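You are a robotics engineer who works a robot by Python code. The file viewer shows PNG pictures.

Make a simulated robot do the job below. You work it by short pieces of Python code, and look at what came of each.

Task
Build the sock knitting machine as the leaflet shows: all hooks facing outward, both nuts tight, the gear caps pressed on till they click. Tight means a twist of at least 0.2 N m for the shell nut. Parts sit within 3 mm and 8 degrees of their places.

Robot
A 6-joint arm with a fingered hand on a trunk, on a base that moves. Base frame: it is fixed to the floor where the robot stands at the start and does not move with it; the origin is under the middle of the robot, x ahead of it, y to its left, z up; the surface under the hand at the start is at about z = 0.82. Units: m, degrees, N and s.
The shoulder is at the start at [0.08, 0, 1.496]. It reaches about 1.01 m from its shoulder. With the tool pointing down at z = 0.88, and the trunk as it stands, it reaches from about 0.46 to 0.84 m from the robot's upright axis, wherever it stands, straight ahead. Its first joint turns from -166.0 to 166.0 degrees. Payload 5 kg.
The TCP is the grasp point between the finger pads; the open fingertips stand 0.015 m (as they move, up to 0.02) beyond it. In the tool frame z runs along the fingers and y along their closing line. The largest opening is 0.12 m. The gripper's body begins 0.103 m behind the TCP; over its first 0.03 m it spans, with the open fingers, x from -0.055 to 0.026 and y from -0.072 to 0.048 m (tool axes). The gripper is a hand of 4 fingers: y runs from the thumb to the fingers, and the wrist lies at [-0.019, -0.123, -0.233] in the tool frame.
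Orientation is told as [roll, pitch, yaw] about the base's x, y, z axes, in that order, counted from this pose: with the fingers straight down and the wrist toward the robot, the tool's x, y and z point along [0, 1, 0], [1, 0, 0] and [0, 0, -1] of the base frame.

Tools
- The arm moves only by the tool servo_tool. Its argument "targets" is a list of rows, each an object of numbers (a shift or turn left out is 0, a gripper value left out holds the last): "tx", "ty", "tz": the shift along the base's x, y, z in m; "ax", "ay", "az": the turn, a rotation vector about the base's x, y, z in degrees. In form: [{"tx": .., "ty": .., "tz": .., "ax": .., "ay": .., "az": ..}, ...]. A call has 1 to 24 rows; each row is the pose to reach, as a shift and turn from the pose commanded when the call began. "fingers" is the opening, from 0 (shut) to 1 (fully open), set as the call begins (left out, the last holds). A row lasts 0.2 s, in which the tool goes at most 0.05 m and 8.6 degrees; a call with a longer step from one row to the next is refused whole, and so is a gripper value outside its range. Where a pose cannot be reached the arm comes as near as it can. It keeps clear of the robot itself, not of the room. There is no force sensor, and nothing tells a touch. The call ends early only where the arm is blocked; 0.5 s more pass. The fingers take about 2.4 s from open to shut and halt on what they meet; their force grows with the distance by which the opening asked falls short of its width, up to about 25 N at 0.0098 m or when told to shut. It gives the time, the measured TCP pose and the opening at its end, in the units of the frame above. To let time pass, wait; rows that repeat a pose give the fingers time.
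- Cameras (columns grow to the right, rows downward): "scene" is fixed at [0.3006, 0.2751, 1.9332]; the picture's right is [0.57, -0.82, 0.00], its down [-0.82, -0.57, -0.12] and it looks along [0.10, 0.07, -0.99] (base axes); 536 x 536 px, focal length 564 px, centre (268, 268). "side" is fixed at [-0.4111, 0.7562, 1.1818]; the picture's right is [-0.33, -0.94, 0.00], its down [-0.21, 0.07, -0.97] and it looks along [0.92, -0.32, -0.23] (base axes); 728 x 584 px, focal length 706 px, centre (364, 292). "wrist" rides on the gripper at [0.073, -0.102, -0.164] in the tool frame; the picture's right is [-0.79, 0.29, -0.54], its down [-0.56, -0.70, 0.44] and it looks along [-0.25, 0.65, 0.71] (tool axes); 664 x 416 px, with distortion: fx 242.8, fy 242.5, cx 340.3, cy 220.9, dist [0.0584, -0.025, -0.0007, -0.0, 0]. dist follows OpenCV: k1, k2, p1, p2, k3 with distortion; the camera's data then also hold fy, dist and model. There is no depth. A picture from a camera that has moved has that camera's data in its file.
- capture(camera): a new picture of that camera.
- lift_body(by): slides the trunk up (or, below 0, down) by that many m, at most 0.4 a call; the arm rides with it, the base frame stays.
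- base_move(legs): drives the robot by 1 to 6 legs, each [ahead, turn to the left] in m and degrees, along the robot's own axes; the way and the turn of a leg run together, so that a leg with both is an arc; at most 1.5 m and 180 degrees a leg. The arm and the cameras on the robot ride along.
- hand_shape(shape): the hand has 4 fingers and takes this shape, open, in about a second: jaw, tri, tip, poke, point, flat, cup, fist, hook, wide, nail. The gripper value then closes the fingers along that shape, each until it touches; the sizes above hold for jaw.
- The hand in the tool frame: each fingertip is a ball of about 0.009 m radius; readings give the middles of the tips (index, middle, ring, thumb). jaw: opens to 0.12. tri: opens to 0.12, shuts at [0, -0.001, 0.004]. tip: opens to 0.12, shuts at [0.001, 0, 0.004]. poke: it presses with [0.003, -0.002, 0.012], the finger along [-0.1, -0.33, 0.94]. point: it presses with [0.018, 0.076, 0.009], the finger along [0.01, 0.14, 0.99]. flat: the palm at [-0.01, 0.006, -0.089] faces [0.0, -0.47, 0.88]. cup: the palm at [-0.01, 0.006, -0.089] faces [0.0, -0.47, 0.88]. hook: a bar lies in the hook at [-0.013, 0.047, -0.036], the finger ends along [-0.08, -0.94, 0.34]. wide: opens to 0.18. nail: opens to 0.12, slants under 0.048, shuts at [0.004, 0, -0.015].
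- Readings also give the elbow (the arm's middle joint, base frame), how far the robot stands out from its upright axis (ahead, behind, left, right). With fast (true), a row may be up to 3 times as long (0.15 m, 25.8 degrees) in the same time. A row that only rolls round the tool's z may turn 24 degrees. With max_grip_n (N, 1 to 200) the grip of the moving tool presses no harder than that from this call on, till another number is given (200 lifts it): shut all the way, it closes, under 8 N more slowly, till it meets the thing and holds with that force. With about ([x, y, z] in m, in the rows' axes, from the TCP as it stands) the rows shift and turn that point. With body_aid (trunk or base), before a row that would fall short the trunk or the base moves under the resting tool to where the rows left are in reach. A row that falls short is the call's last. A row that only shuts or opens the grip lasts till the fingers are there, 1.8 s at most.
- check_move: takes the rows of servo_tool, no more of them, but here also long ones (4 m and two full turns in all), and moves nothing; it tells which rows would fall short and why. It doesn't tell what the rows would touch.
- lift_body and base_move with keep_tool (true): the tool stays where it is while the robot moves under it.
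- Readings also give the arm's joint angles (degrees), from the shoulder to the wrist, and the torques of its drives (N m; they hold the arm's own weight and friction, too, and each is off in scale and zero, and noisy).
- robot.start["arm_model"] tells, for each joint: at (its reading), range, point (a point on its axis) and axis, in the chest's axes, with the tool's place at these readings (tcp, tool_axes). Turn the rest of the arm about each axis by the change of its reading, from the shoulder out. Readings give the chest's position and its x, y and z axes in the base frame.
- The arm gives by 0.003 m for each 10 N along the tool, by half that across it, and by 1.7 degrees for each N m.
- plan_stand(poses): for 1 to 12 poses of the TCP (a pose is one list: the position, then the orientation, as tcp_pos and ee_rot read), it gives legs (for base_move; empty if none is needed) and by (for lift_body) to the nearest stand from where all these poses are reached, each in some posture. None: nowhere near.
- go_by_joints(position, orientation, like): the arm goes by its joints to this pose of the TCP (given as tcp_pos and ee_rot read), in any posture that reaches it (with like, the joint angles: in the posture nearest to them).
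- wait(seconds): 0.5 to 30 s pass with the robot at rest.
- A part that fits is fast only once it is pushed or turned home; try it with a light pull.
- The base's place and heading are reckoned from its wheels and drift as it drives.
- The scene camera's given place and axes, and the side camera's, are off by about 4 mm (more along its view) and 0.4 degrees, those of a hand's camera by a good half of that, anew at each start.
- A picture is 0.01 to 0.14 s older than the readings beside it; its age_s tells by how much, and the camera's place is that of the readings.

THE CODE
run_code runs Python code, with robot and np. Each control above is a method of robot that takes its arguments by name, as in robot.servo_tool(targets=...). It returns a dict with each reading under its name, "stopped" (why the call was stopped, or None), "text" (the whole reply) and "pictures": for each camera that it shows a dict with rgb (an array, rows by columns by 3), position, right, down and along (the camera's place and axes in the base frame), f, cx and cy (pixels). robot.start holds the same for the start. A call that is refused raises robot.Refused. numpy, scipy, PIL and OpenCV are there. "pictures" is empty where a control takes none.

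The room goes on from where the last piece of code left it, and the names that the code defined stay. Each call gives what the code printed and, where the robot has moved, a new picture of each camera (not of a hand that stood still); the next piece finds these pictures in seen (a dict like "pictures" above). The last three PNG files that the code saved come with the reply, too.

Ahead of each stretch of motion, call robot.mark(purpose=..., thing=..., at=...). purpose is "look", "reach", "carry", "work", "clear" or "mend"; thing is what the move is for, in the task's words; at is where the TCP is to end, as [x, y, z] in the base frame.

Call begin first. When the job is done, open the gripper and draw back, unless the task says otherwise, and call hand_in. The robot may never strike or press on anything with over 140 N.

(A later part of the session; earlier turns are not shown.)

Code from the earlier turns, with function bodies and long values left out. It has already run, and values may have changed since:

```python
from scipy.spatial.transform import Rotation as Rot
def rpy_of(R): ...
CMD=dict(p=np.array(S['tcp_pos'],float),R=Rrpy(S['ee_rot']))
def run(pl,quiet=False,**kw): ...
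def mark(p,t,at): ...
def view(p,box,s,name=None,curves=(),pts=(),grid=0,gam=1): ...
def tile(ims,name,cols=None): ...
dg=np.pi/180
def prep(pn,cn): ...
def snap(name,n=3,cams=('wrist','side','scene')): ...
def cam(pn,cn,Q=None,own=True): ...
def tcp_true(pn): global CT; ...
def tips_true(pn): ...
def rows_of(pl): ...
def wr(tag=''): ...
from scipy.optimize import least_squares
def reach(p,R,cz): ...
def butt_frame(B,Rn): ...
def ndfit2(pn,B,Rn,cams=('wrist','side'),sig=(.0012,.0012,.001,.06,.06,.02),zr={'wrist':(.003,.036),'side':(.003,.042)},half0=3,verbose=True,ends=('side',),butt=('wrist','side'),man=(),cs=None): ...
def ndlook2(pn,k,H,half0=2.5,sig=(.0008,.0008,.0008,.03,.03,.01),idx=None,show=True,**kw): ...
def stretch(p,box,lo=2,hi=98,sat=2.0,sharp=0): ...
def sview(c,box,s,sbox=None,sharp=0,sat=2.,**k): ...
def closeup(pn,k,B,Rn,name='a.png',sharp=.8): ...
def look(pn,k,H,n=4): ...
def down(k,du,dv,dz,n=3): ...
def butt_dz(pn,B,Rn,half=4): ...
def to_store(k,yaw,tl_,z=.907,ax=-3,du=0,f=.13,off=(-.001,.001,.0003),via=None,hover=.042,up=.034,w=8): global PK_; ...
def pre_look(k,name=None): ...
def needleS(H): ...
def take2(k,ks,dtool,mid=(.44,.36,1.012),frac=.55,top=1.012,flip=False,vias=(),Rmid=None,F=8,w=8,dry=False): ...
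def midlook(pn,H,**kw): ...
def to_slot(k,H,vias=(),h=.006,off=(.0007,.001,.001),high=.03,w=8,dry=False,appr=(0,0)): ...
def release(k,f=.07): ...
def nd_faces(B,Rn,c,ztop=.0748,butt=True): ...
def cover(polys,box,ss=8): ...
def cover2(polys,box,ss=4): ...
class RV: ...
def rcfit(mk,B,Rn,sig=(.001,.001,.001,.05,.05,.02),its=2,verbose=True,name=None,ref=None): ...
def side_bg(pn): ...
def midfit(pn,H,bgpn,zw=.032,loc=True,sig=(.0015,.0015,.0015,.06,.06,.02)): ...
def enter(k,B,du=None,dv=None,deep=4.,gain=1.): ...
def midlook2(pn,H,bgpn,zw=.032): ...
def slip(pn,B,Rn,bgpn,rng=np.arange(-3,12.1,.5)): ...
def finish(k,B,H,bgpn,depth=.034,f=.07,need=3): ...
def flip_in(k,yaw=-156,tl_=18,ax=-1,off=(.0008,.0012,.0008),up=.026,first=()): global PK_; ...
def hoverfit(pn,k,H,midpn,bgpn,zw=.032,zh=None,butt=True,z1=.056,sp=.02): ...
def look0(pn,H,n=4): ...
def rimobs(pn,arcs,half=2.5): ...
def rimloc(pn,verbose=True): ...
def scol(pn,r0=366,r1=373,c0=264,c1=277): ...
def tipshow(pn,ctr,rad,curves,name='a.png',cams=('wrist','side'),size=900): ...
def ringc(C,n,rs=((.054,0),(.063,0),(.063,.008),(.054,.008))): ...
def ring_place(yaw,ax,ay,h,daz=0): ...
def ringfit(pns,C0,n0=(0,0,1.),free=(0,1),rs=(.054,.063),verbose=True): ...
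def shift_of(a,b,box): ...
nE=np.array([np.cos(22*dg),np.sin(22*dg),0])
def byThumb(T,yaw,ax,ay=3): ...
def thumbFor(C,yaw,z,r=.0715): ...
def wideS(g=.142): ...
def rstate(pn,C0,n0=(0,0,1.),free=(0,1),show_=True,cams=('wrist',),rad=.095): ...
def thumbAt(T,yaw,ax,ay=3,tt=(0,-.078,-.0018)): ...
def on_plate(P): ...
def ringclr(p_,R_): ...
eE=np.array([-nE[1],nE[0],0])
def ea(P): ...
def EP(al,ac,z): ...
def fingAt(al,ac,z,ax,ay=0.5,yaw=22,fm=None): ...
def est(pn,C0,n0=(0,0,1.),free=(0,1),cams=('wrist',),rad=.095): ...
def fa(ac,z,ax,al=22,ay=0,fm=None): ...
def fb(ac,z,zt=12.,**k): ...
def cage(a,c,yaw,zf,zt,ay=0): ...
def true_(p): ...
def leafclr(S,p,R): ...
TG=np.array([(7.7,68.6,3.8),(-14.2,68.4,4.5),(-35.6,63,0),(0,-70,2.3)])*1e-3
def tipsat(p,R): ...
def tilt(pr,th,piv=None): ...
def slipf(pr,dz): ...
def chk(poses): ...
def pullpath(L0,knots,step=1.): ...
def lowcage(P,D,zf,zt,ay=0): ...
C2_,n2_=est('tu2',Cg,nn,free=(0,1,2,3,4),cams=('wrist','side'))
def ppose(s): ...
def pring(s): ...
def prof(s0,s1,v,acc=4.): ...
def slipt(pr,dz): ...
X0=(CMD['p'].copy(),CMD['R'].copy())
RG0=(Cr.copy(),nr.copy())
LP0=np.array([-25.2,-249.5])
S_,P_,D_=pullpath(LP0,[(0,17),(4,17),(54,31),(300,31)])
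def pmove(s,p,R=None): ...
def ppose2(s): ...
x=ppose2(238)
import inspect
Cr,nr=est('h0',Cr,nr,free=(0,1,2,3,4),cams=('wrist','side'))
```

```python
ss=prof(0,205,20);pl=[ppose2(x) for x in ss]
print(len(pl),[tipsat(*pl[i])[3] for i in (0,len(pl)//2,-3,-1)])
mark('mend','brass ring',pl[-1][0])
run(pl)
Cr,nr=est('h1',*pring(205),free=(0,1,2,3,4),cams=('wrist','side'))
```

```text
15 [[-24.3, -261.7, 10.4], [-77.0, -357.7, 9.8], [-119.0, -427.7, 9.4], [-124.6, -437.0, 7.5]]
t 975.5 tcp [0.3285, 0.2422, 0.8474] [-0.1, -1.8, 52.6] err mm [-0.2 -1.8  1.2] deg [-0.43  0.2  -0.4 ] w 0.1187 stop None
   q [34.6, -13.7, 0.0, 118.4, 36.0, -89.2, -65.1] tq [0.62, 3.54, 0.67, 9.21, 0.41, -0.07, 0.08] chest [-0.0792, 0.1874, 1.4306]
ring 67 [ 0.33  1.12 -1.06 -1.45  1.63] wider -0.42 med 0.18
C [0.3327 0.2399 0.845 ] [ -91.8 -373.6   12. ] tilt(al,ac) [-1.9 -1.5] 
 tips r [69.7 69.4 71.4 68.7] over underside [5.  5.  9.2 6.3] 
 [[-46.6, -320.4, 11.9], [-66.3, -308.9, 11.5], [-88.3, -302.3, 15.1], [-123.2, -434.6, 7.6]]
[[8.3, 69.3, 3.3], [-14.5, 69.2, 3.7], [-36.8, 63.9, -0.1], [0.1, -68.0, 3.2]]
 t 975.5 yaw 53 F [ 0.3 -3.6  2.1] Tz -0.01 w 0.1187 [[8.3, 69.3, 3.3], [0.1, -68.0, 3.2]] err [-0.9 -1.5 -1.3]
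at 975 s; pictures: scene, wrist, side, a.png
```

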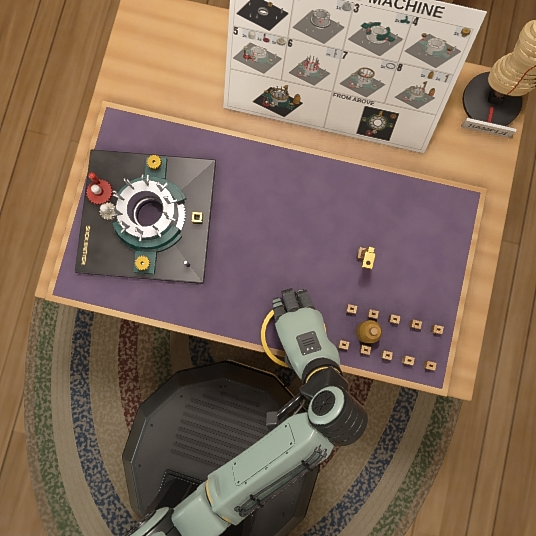

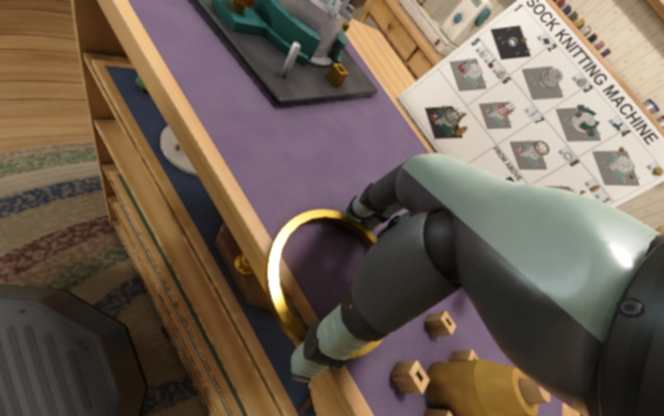

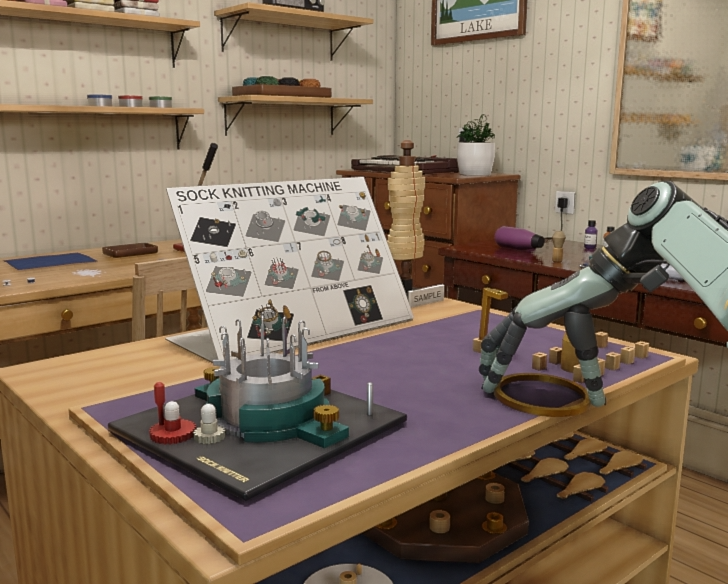

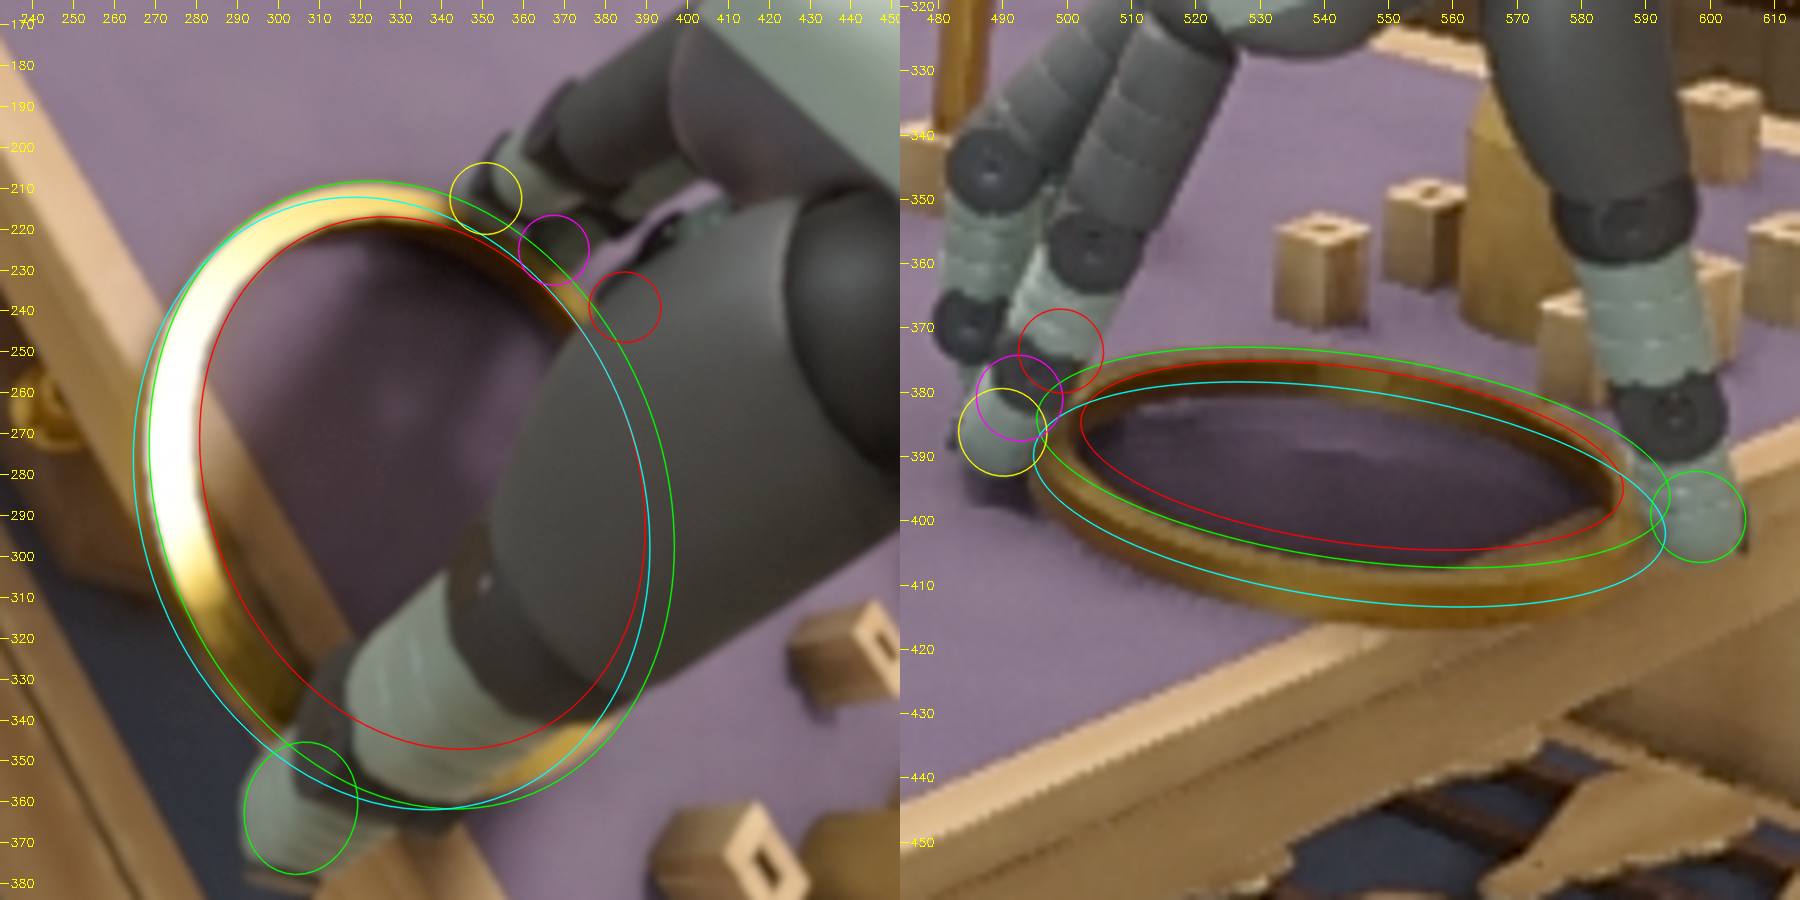

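```python
def eline(ac,z,a0=-260,a1=150): return np.array([EP(a,ac,z) for a in np.linspace(a0,a1,40)])
cw=cam('h1','wrist');cs=cam('h1','side');cc_=cam('h1','scene')
cur=[eline(-406,0),eline(-419,0),eline(-419,-13)]
a=view(cw,(170,130,430,400),3.4,curves=cur,grid=20,gam=.8)
b=view(cs,(470,330,660,470),5.2,curves=cur,grid=20,gam=.8)
tile([a,b],'a.png')
view(cc_,(220,270,380,400),7,'b.png',curves=cur+ringc(Cr,nr)[:2],grid=20,gam=.8);
```

```text
at 975 s; pictures: a.png, b.png
```

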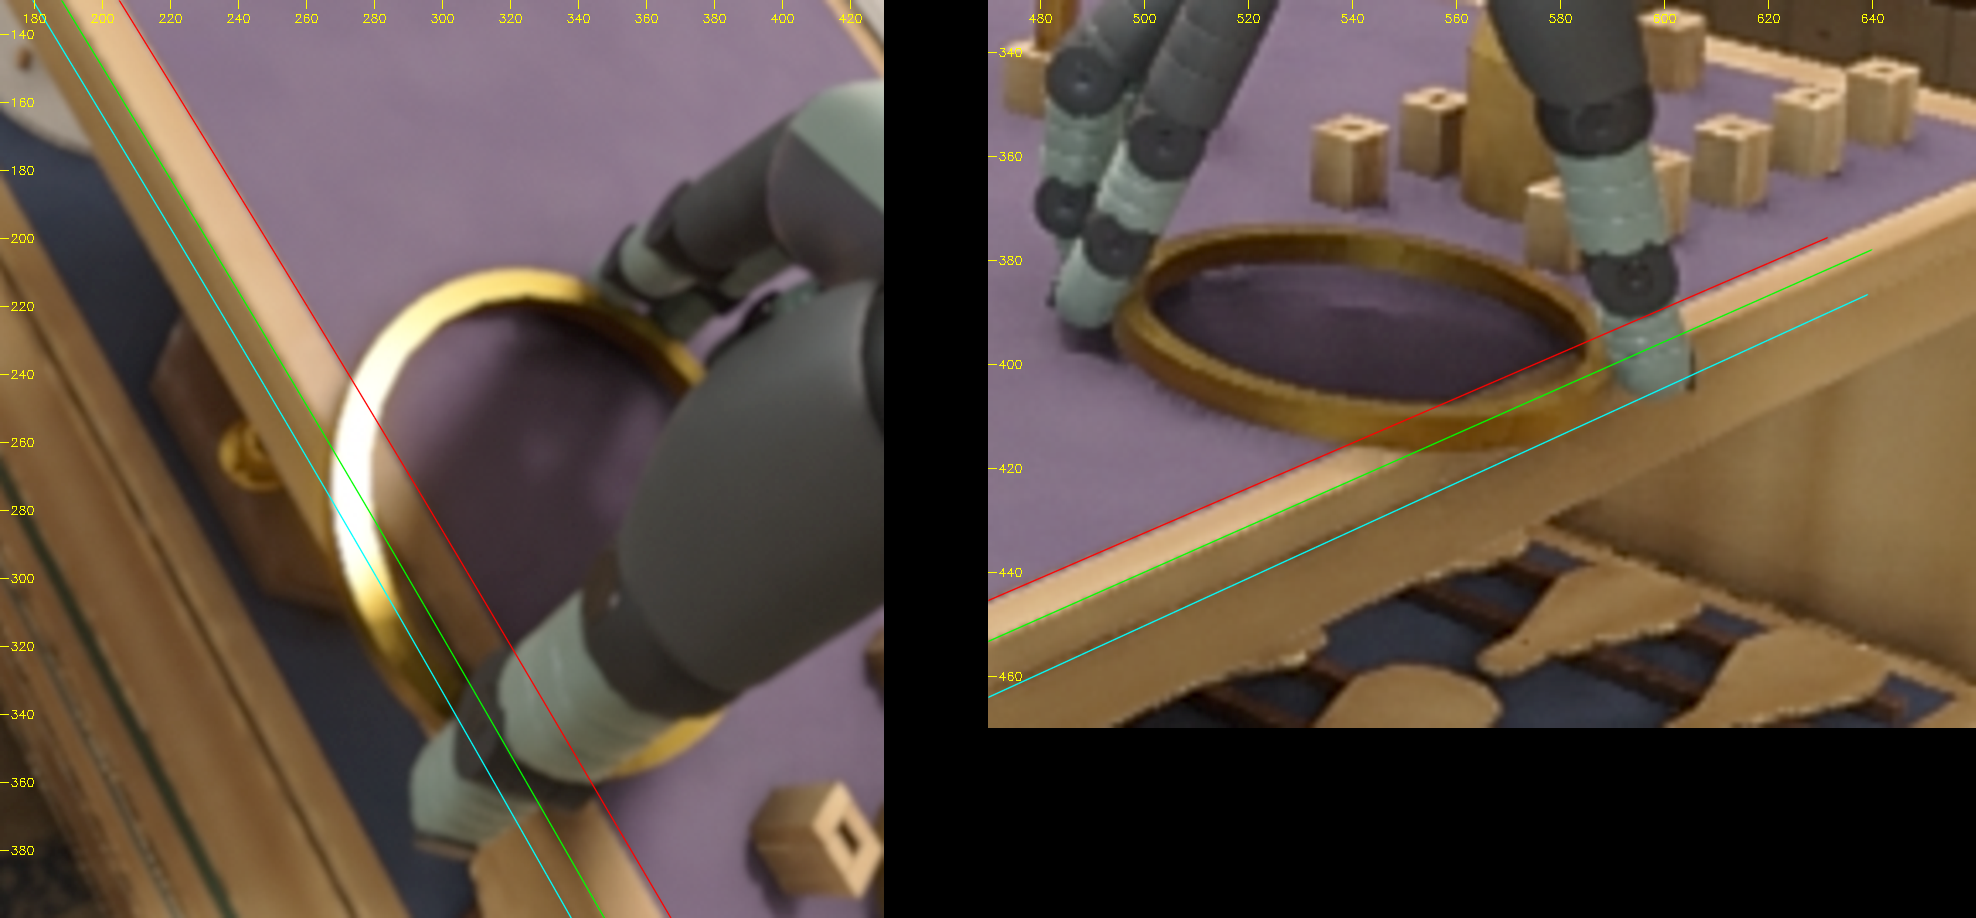

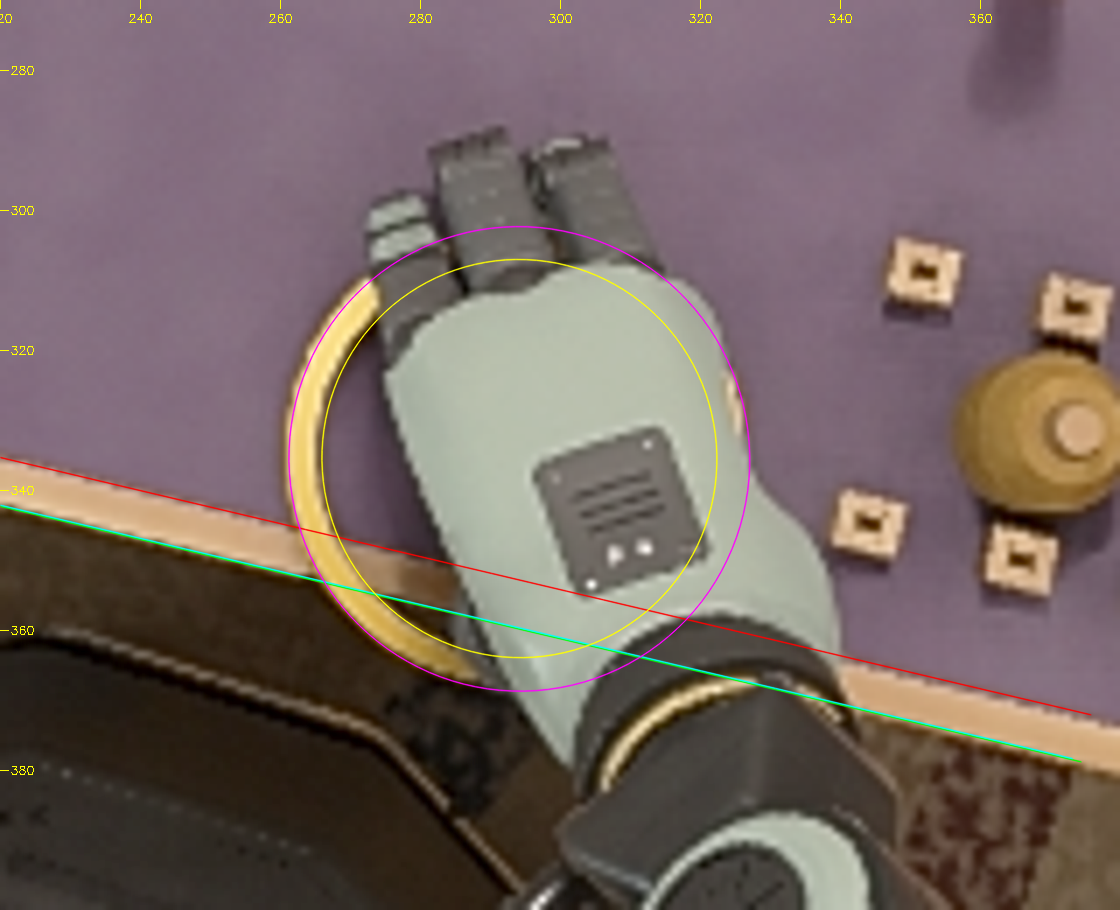

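```python
ss=prof(205,238,12);pl=[ppose2(x) for x in ss]
print(len(pl),tipsat(*pl[-1]),ea(pring(238)[0]),reach(*pl[-1],1.431)[0])
mark('mend','brass ring',pl[-1][0])
run(pl)
Cr,nr=est('h2',*pring(238),free=(0,1,2,3,4),cams=('wrist','side'))
```

```text
5 [[-63.7, -350.5, 11.5], [-82.5, -339.4, 10.8], [-103.8, -333.2, 14.9], [-141.6, -465.2, 3.8]] [-109.7 -402.6   13.1] 22.43634534212856
t 977.0 tcp [0.3074, 0.2176, 0.844] [-0.2, -3.4, 52.4] err mm [-1.4 -0.  -0.3] deg [-0.45  0.1  -0.61] w 0.1187 stop None
   q [42.4, -15.5, 0.0, 119.0, 39.2, -92.3, -71.9] tq [0.97, 2.43, 0.98, 8.04, 0.06, -0.12, 0.01] chest [-0.0791, 0.1875, 1.4306]
ring 49 [-1.26 -0.07 -3.26 -0.49 -0.91] wider 0.16 med 0.13
C [0.3113 0.2124 0.8428] [-109.3 -403.8    9.8] tilt(al,ac) [-1.9 -4.2] 
 tips r [71.9 70.6 72.3 67.4] over underside [3.6 2.7 6.5 6.5] 
 [[-61.7, -349.8, 10.9], [-82.3, -338.4, 10.2], [-104.3, -331.8, 13.8], [-139.4, -463.8, 3.0]]
[[9.1, 69.9, 3.0], [-14.5, 69.2, 3.7], [-36.8, 63.9, -0.1], [0.1, -68.0, 3.2]]
 t 977.0 yaw 52 F [-0.1 -4.   4.8] Tz -0.01 w 0.1187 [[9.1, 69.9, 3.0], [0.1, -68.0, 3.2]] err [ 1.1 -0.9  0.2]
at 977 s; pictures: scene, wrist, side, a.png
```

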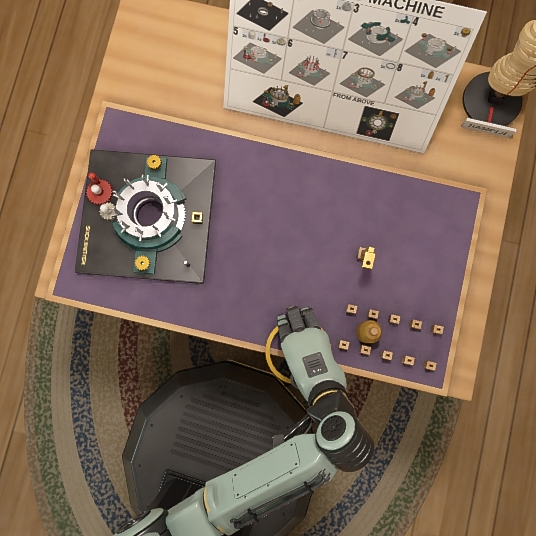

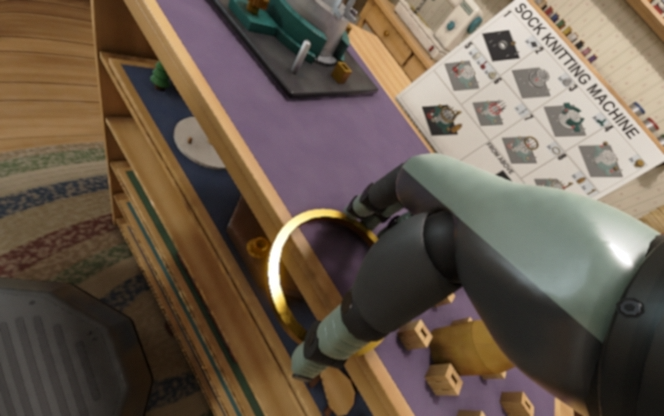

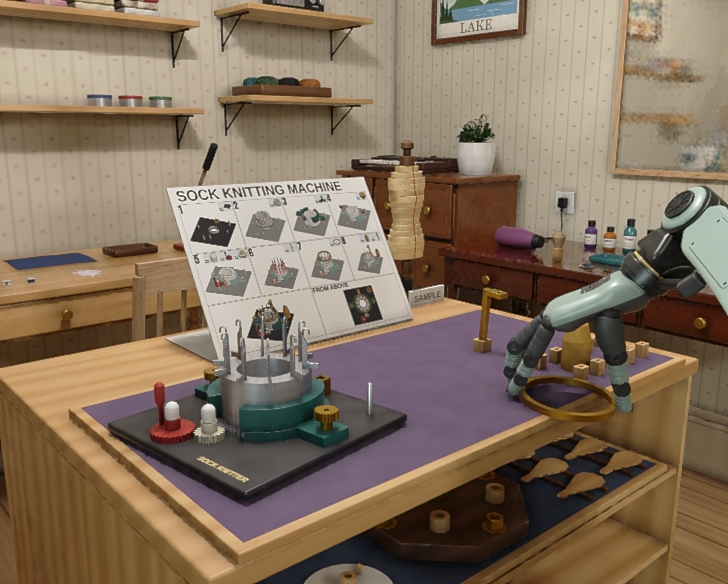

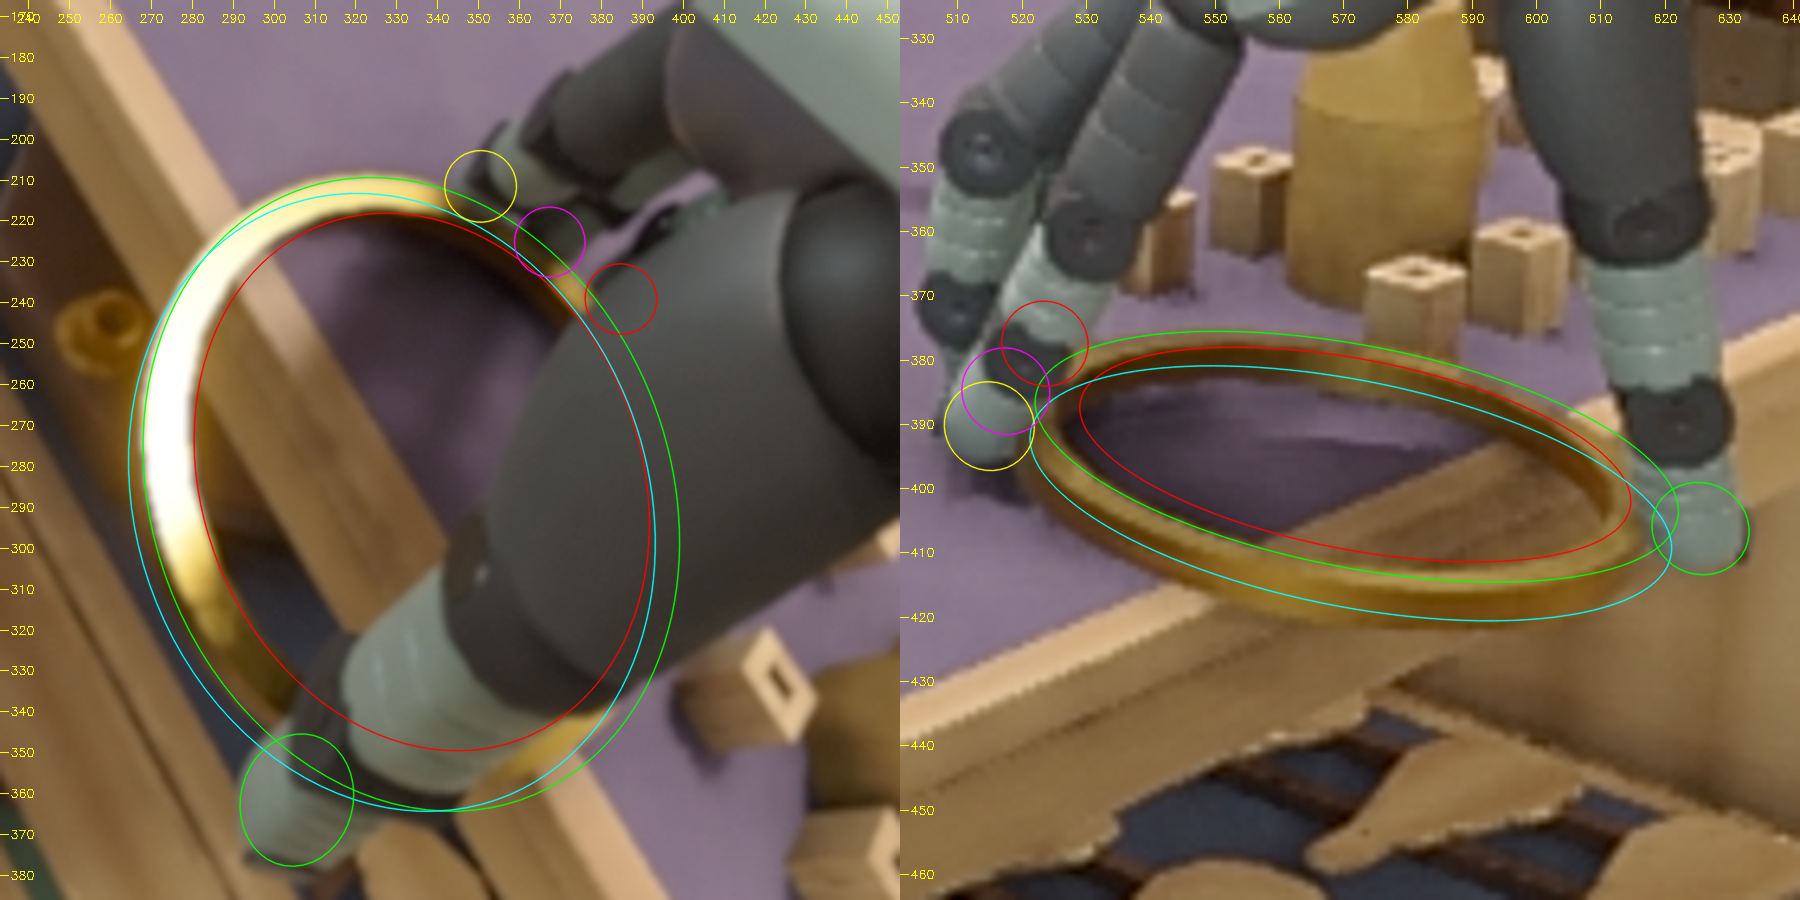

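```python
X1=(CMD['p'].copy(),CMD['R'].copy())
pl=[slipt(X1,d) for d in (2,5,8.5,11,12)]
print(tipsat(*pl[-1]),reach(*pl[-1],1.431)[0])
mark('mend','brass ring',pl[-1][0])
run(pl)
def tipring(C,n,th):
    Q=Rot.from_rotvec(eE*th*dg).as_matrix();piv=EP(0,-419,0);return piv+Q@(C-piv),Q@n
print([ (ea(tipring(Cr,nr,t)[0]),np.round(tipring(Cr,nr,t)[1]@nE/dg,1)) for t in(-4,4)])
snap('h3',3);prep('h3','wrist')
tipshow('h3',Cr,.095,ringc(Cr,nr)[:3]);wr()
```

```text
[[-63.7, -350.5, 11.5], [-82.5, -339.3, 10.8], [-104.0, -333.5, 14.4], [-141.0, -464.2, -8.1]] 23.54423742310746
t 978.3 tcp [0.3074, 0.2158, 0.8403] [-0.2, -8.3, 53.1] err mm [-1.6 -2.1  1.9] deg [-0.49  0.12  0.07] w 0.1204 stop None
   q [46.5, -16.0, 0.0, 116.6, 44.7, -91.8, -77.0] tq [0.36, 2.07, 0.76, 7.09, 0.25, 0.14, 0.05] chest [-0.0786, 0.1865, 1.4312]
[(array([-109.3, -404.5,   10.8]), np.float64(-8.2)), (array([-109.3, -403.2,    8.7]), np.float64(-0.2))]
 t 978.3 yaw 53 F [-0.2 -1.8  7.9] Tz -0.17 w 0.1204 [[7.1, 71.8, 2.9], [0.3, -69.2, 1.7]] err [ 0.1 -2.3 -2.3]
at 978 s; pictures: scene, wrist, side, a.png
```

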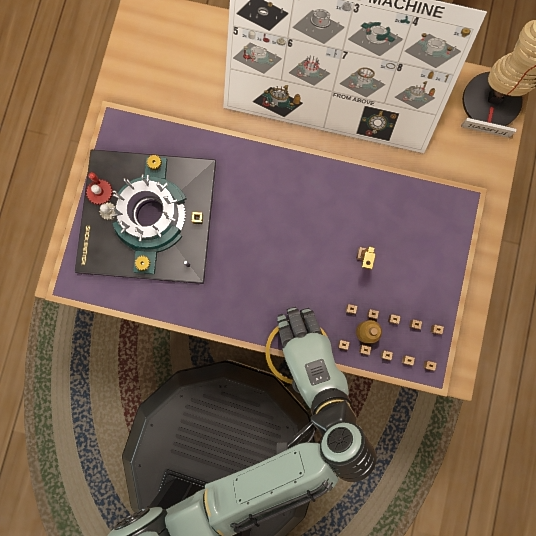

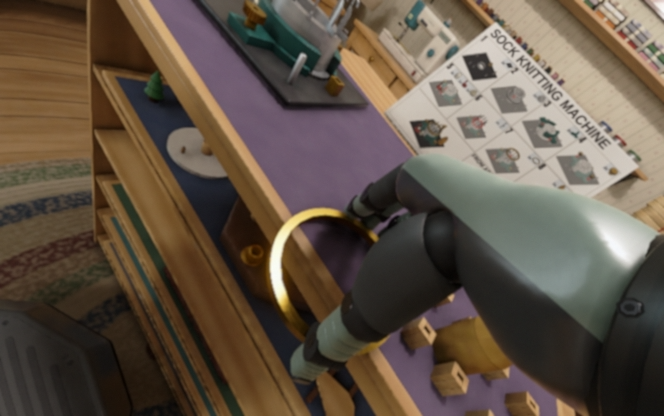

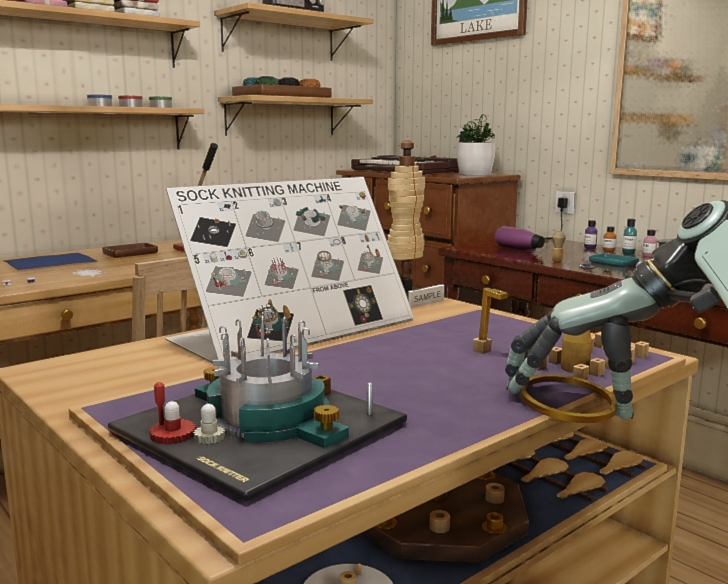

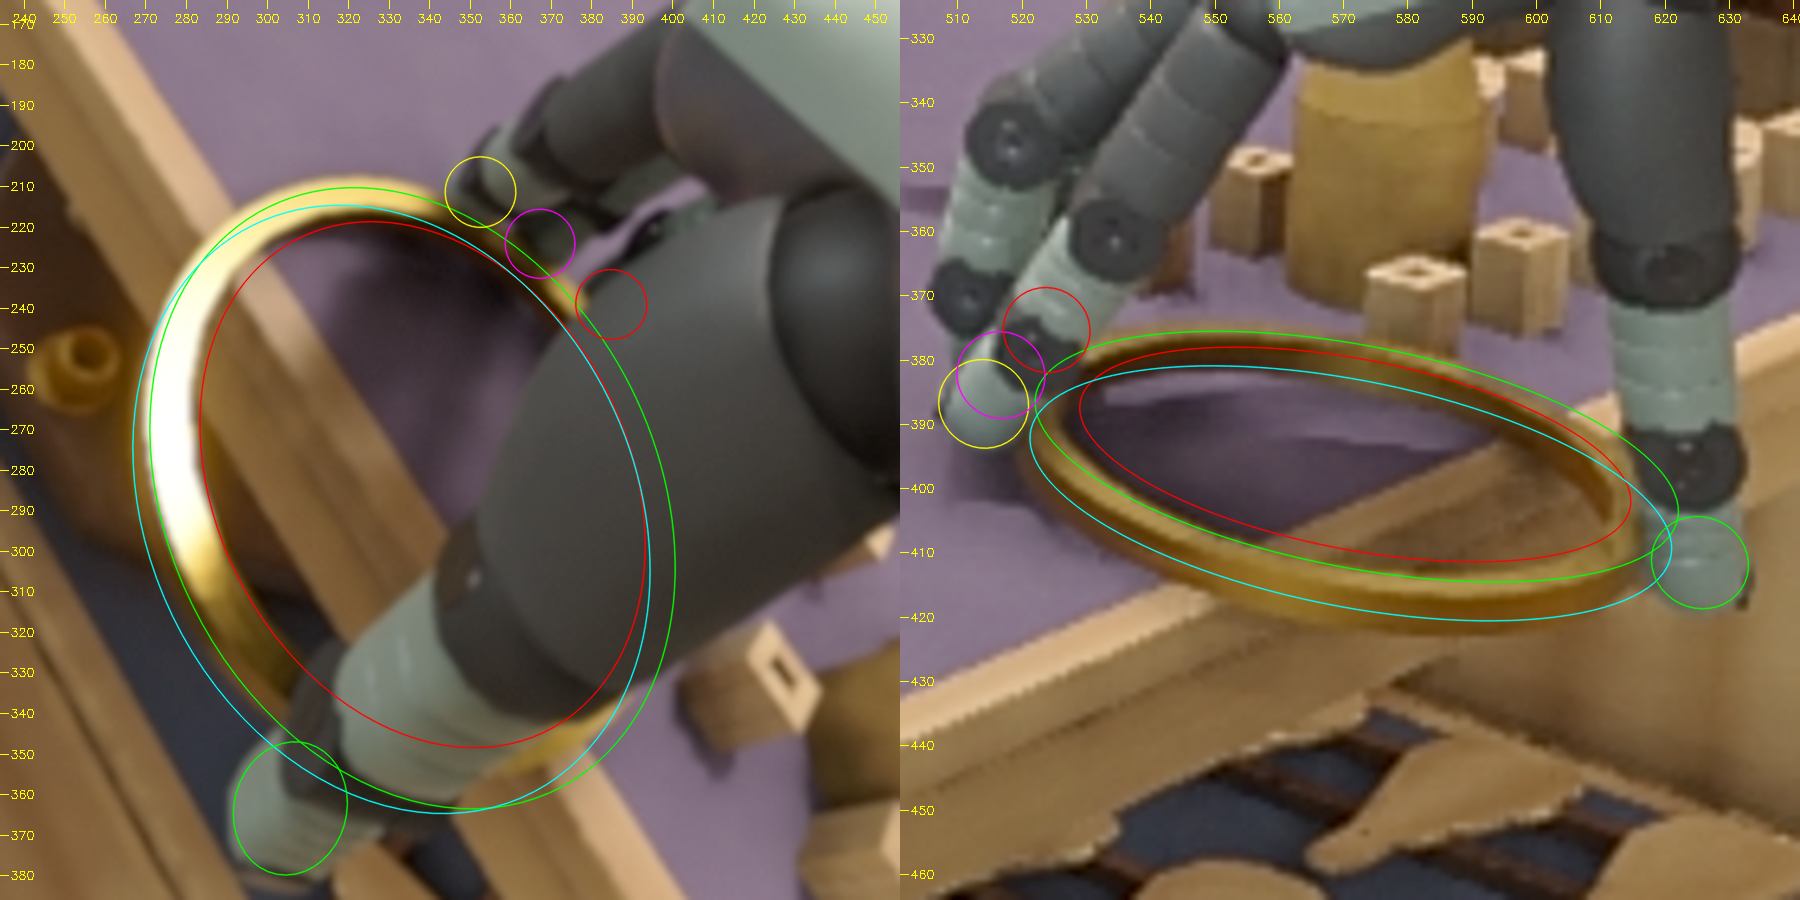

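```python
Cr,nr=est('h3',*tipring(Cr,nr,-1.),free=(0,1,2,3,4),cams=('wrist','side'))
tile([view(cam(pn,'side'),(495,340,645,435),6.6,gam=.7,grid=10) for pn in('h2','h3')],'b.png')
```

```text
ring 55 [-0.76  1.4   0.7   0.52 -0.78] wider -0.06 med 0.1
C [0.3104 0.2137 0.8438] [-107.7 -404.2   10.8] tilt(al,ac) [-2.1 -6.1] 
 tips r [72.6 71.3 72.2 69.2] over underside [4.6 3.3 6.5 0.7] 
 [[-62.1, -347.8, 15.1], [-80.8, -338.0, 14.1], [-104.0, -332.3, 17.1], [-139.7, -464.1, -4.2]]
[[7.1, 71.8, 2.9], [-14.0, 70.4, 3.8], [-36.8, 63.9, -0.1], [0.3, -69.2, 1.7]]
 t 978.3 yaw 53 F [-0.2 -1.8  7.9] Tz -0.17 w 0.1204 [[7.1, 71.8, 2.9], [0.3, -69.2, 1.7]] err [ 0.1 -2.3 -2.3]
at 978 s; pictures: a.png, b.png
```

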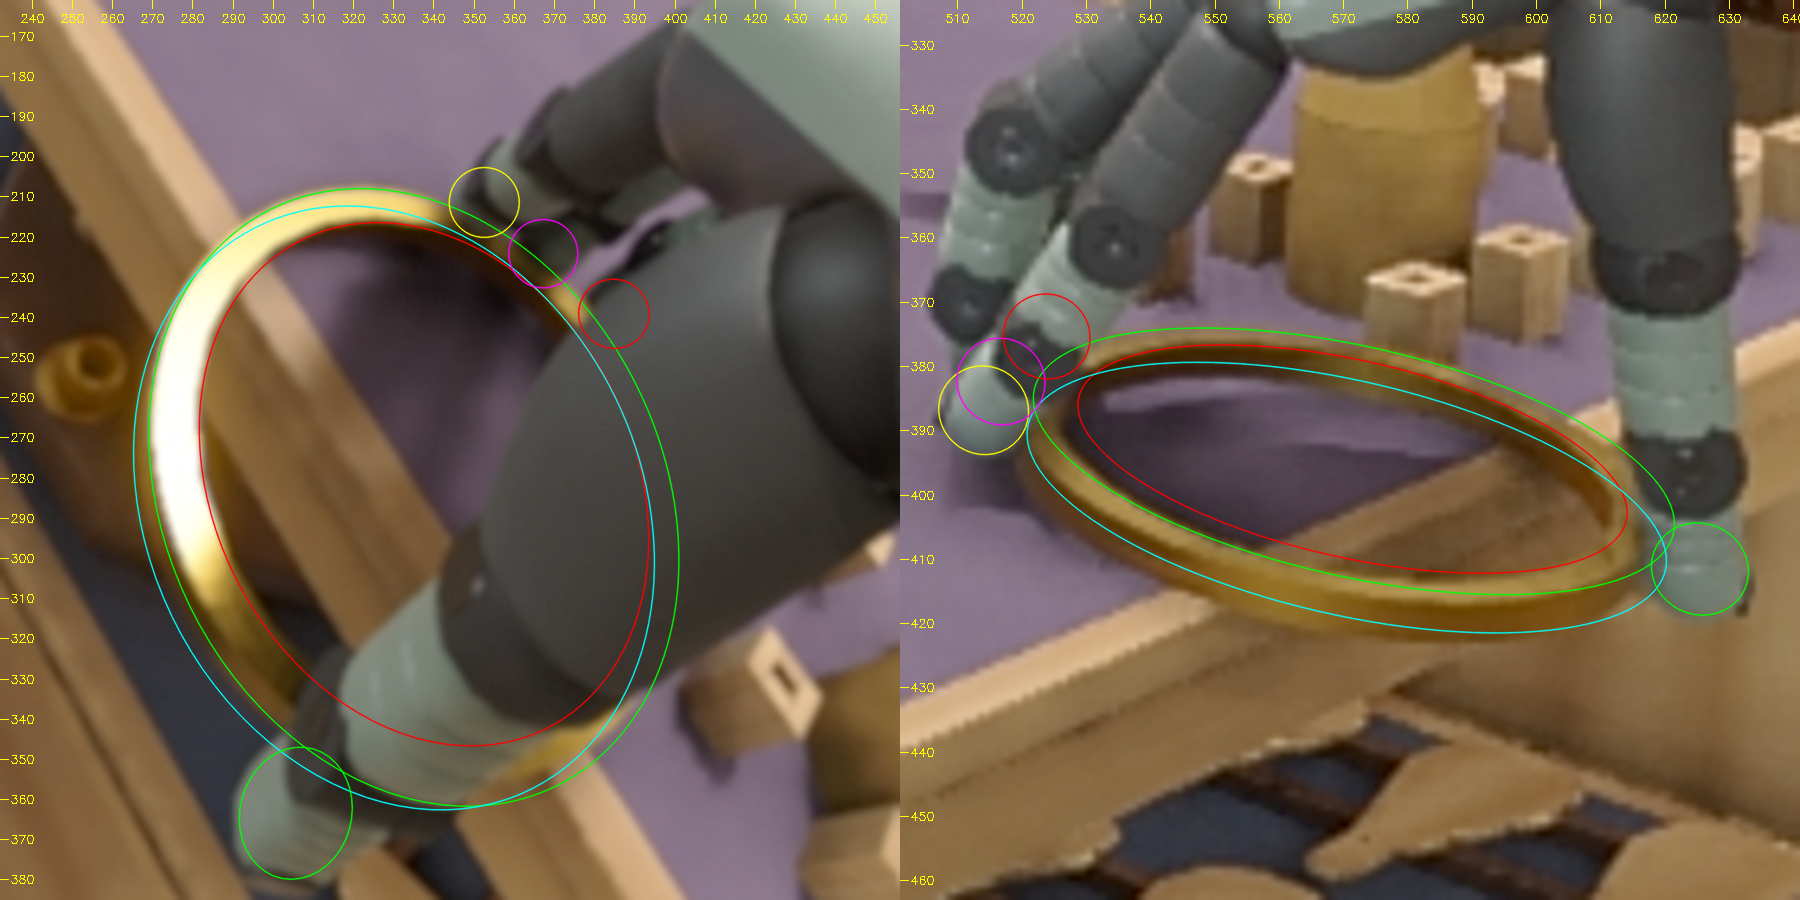

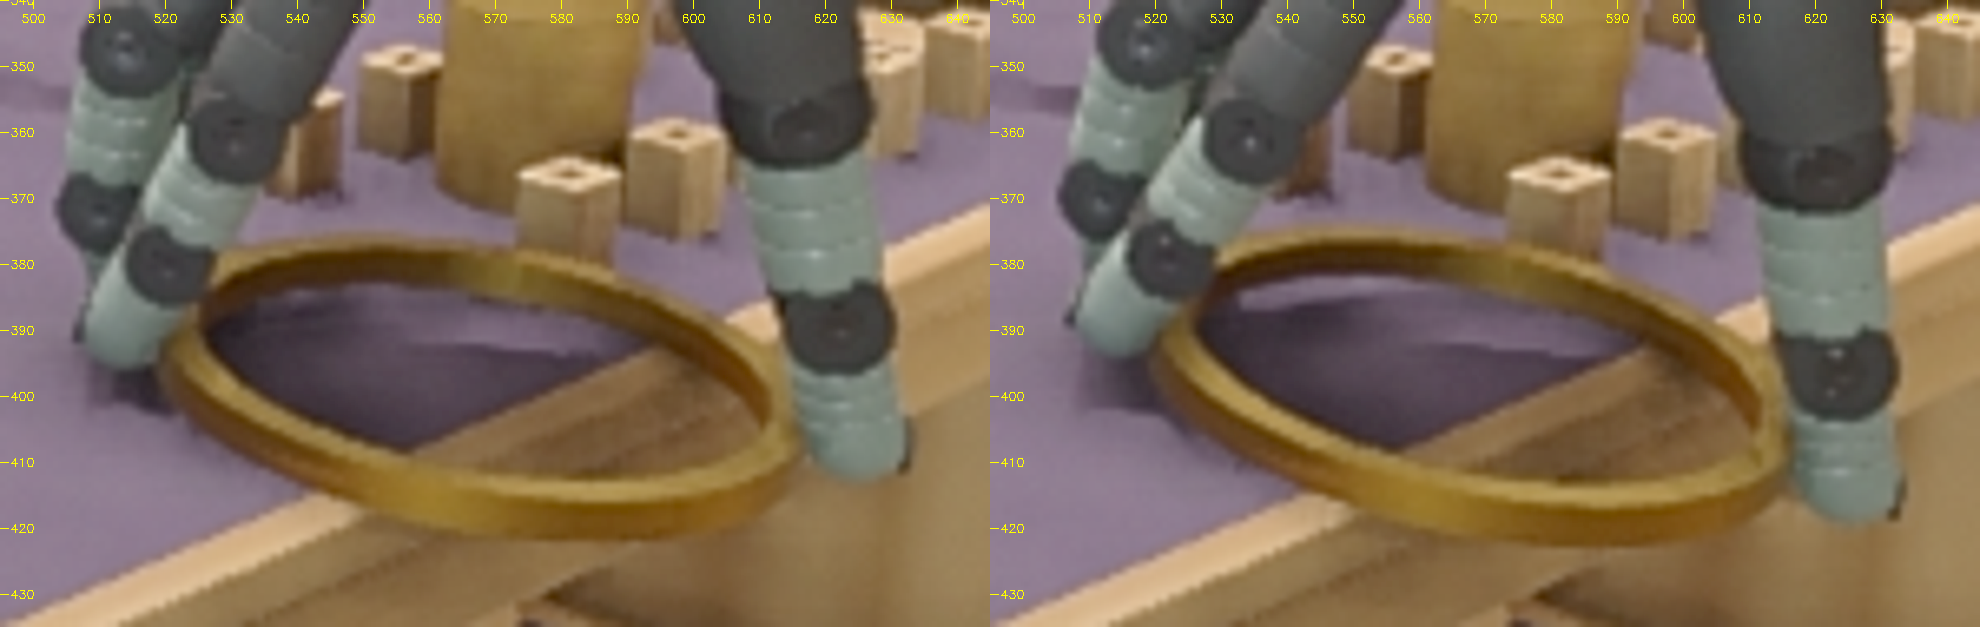

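```python
def onedge(al,ac,th,roll=0):
    # ring whose underside lies on the near edge, tipped by th (far side up)
    Q=Rot.from_rotvec(-eE*th*dg).as_matrix();piv=EP(al,-419,0);n=Q@np.array([0,0,1.]);u=Q@nE
    d=((ac+419)*1e-3-.008*(n@nE))/(u@nE);return piv+u*d+n*.008,n
C,n=onedge(-107.7,-404.2,6.5);print(ea(C),n@nE/dg)
C2,n2=ringfit([('h3','wrist'),('h3','side')],C,n,(0,1,2,3,4));print(ea(C2),np.round([n2@eE/dg,n2@nE/dg],1))
C3,n3=ringfit([('h3','wrist')],C,n,(0,1,2,3,4));print(ea(C3),np.round([n3@eE/dg,n3@nE/dg],1))
tipshow('h3',C,.095,ringc(C,n)[:3])
```

```text
[-107.7 -404.2    9.7] -6.486066376218309
ring 74 [ 1.32  2.5  -0.13 -0.1   0.39] wider -0.21 med 0.09
[-105.9 -402.     9.6] [-0.1 -6.1]
ring 20 [-0.6   0.18  2.91 -0.52  1.44] wider -0.06 med 0.04
[-107.3 -404.7   12.6] [-0.1 -5. ]
at 978 s; pictures: a.png
```

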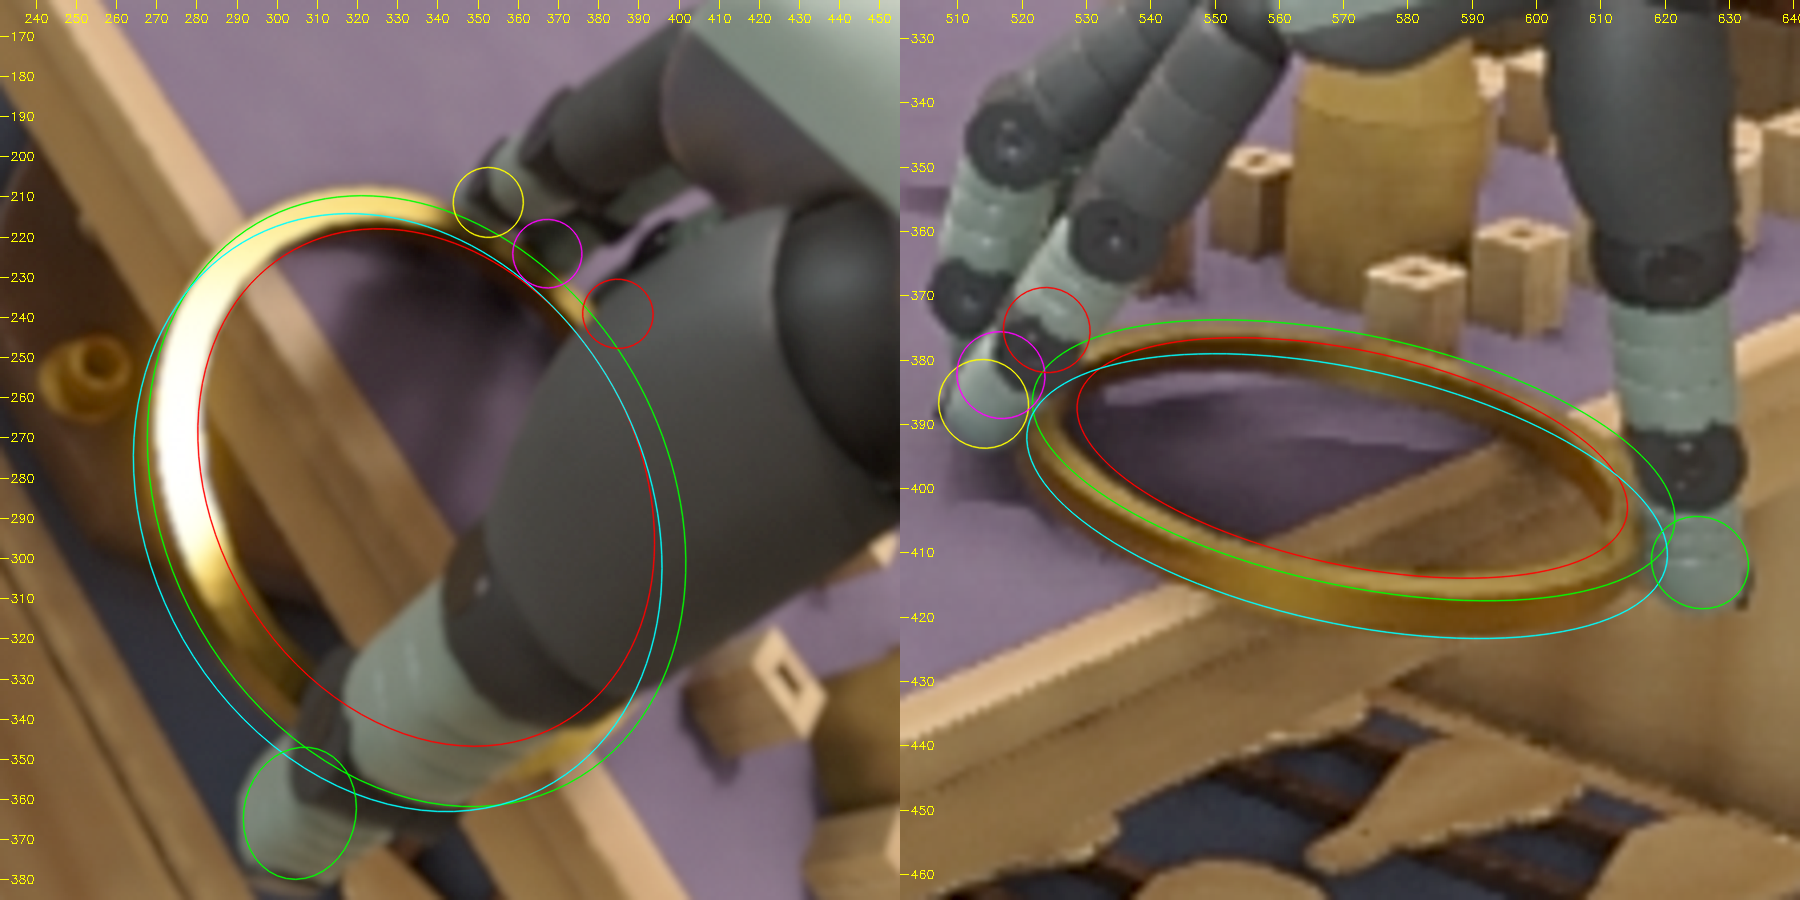

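```python
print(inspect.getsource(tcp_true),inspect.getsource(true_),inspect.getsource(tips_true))
TG2=np.array([[8,70.5,3.2],[-14.2,69.8,3.8],[-36.8,63.9,-0.1],[0.2,-68.8,2.3]])*1e-3
Cr,nr=C2,n2
HP=tcp_true('h3')
print(HP[0],CMD['p'],true_(CMD['p']))
def depths(hp,C,n): return ((hp[0]+TG2@hp[1].T)-C)@n*1e3+8
print(depths(HP,Cr,nr))
```

```text
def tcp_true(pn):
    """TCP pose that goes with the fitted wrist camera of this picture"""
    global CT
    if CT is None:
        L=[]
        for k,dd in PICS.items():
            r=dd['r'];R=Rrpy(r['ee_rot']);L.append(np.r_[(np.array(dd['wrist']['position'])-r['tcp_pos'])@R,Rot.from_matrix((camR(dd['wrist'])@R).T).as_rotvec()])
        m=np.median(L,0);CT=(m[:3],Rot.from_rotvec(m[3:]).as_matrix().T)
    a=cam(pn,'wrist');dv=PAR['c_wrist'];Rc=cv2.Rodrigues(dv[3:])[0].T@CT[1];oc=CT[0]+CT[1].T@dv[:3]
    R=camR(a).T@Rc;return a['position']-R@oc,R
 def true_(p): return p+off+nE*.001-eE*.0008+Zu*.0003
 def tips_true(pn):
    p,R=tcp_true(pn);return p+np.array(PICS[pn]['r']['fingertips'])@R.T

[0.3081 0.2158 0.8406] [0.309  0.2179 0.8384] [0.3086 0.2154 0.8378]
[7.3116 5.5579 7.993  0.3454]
at 978 s; pictures: none, as the robot has not moved
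```

```python
REL=dict(C=Cr.copy(),n=nr.copy(),hp=HP)
def hand_for(C,n,d=None):
    C0,n0,(p0,R0_)=REL['C'],REL['n'],REL['hp']
    ax=np.cross(n0,n);Q=Rot.from_rotvec(ax/max(np.linalg.norm(ax),1e-9)*np.arcsin(np.linalg.norm(ax))).as_matrix()
    p=C+Q@(p0-C0);R=Q@R0_
    if d is None: return p,R
    piv=C-n*.004
    def f(x):
        Q2=Rot.from_rotvec(R[:,0]*x[0]+R[:,1]*x[1]).as_matrix();return piv+Q2@(p-piv)+n*x[2],Q2@R
    s=least_squares(lambda x:depths(f(x),C,n)[[0,2,3]]-d,np.zeros(3),x_scale=[.01,.01,.001]);return f(s.x)
def cmd_of(hp): return hp[0]-(true_(hp[0])-hp[0]),hp[1]
yh=CMD['R'][:,1].copy();yh[2]=0;yh/=np.linalg.norm(yh);sl=(yh@eE)/(yh@nE);print(sl)
A_=onedge(-105.9-9.5*sl,-411.5,15)
seq=[(A_,(6.3,7,-.7)),(A_,(-2,4.5,-6))]
for (C,n),d in seq:
    hp=hand_for(C,n,np.array(d));c=cmd_of(hp);print(np.round(depths(hp,C,n),1),[ea(t).tolist() for t in hp[0]+TG2@hp[1].T],np.round(rpy_of(c[1]),1),reach(*c,1.431)[:2])
chk([cmd_of(hand_for(*a,np.array(d))) for a,d in seq])
```

```text
0.6008606190275602
[ 6.3  4.6  7.  -0.7] [[-67.7, -359.9, 22.4], [-87.0, -349.1, 23.5], [-109.7, -343.5, 27.5], [-145.3, -469.9, -14.4]] [ -5.  -15.9  53.9] (np.float64(24.59240601543722), array([ 54.3851, -19.0781,   0.    , 115.1773,  52.9271, -90.4076, -88.7017]))
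[-2.  -0.9  4.5 -6. ] [[-67.8, -357.6, 14.4], [-87.2, -347.6, 18.2], [-109.5, -343.1, 25.0], [-145.3, -468.5, -19.5]] [-12.3 -15.1  53.8] (np.float64(29.87213351853771), array([ 53.2468, -23.3178,   0.    , 117.1279,  52.2202, -82.2569, -94.1971]))
would fall short: row 2 (row 2: the arm would meet the robot's body; short by 0.003 m and 3.0 degrees; the last pose is in reach with the trunk moved by 0.1 m; with body_aid the robot looks for a place from which the rows are in reach)
fingertips at the last pose, as now bent (base frame): [[0.339, 0.269, 0.847], [0.356, 0.256, 0.851], [0.368, 0.237, 0.857], [0.264, 0.156, 0.814]]
at 978 s; pictures: scene, wrist, side
```

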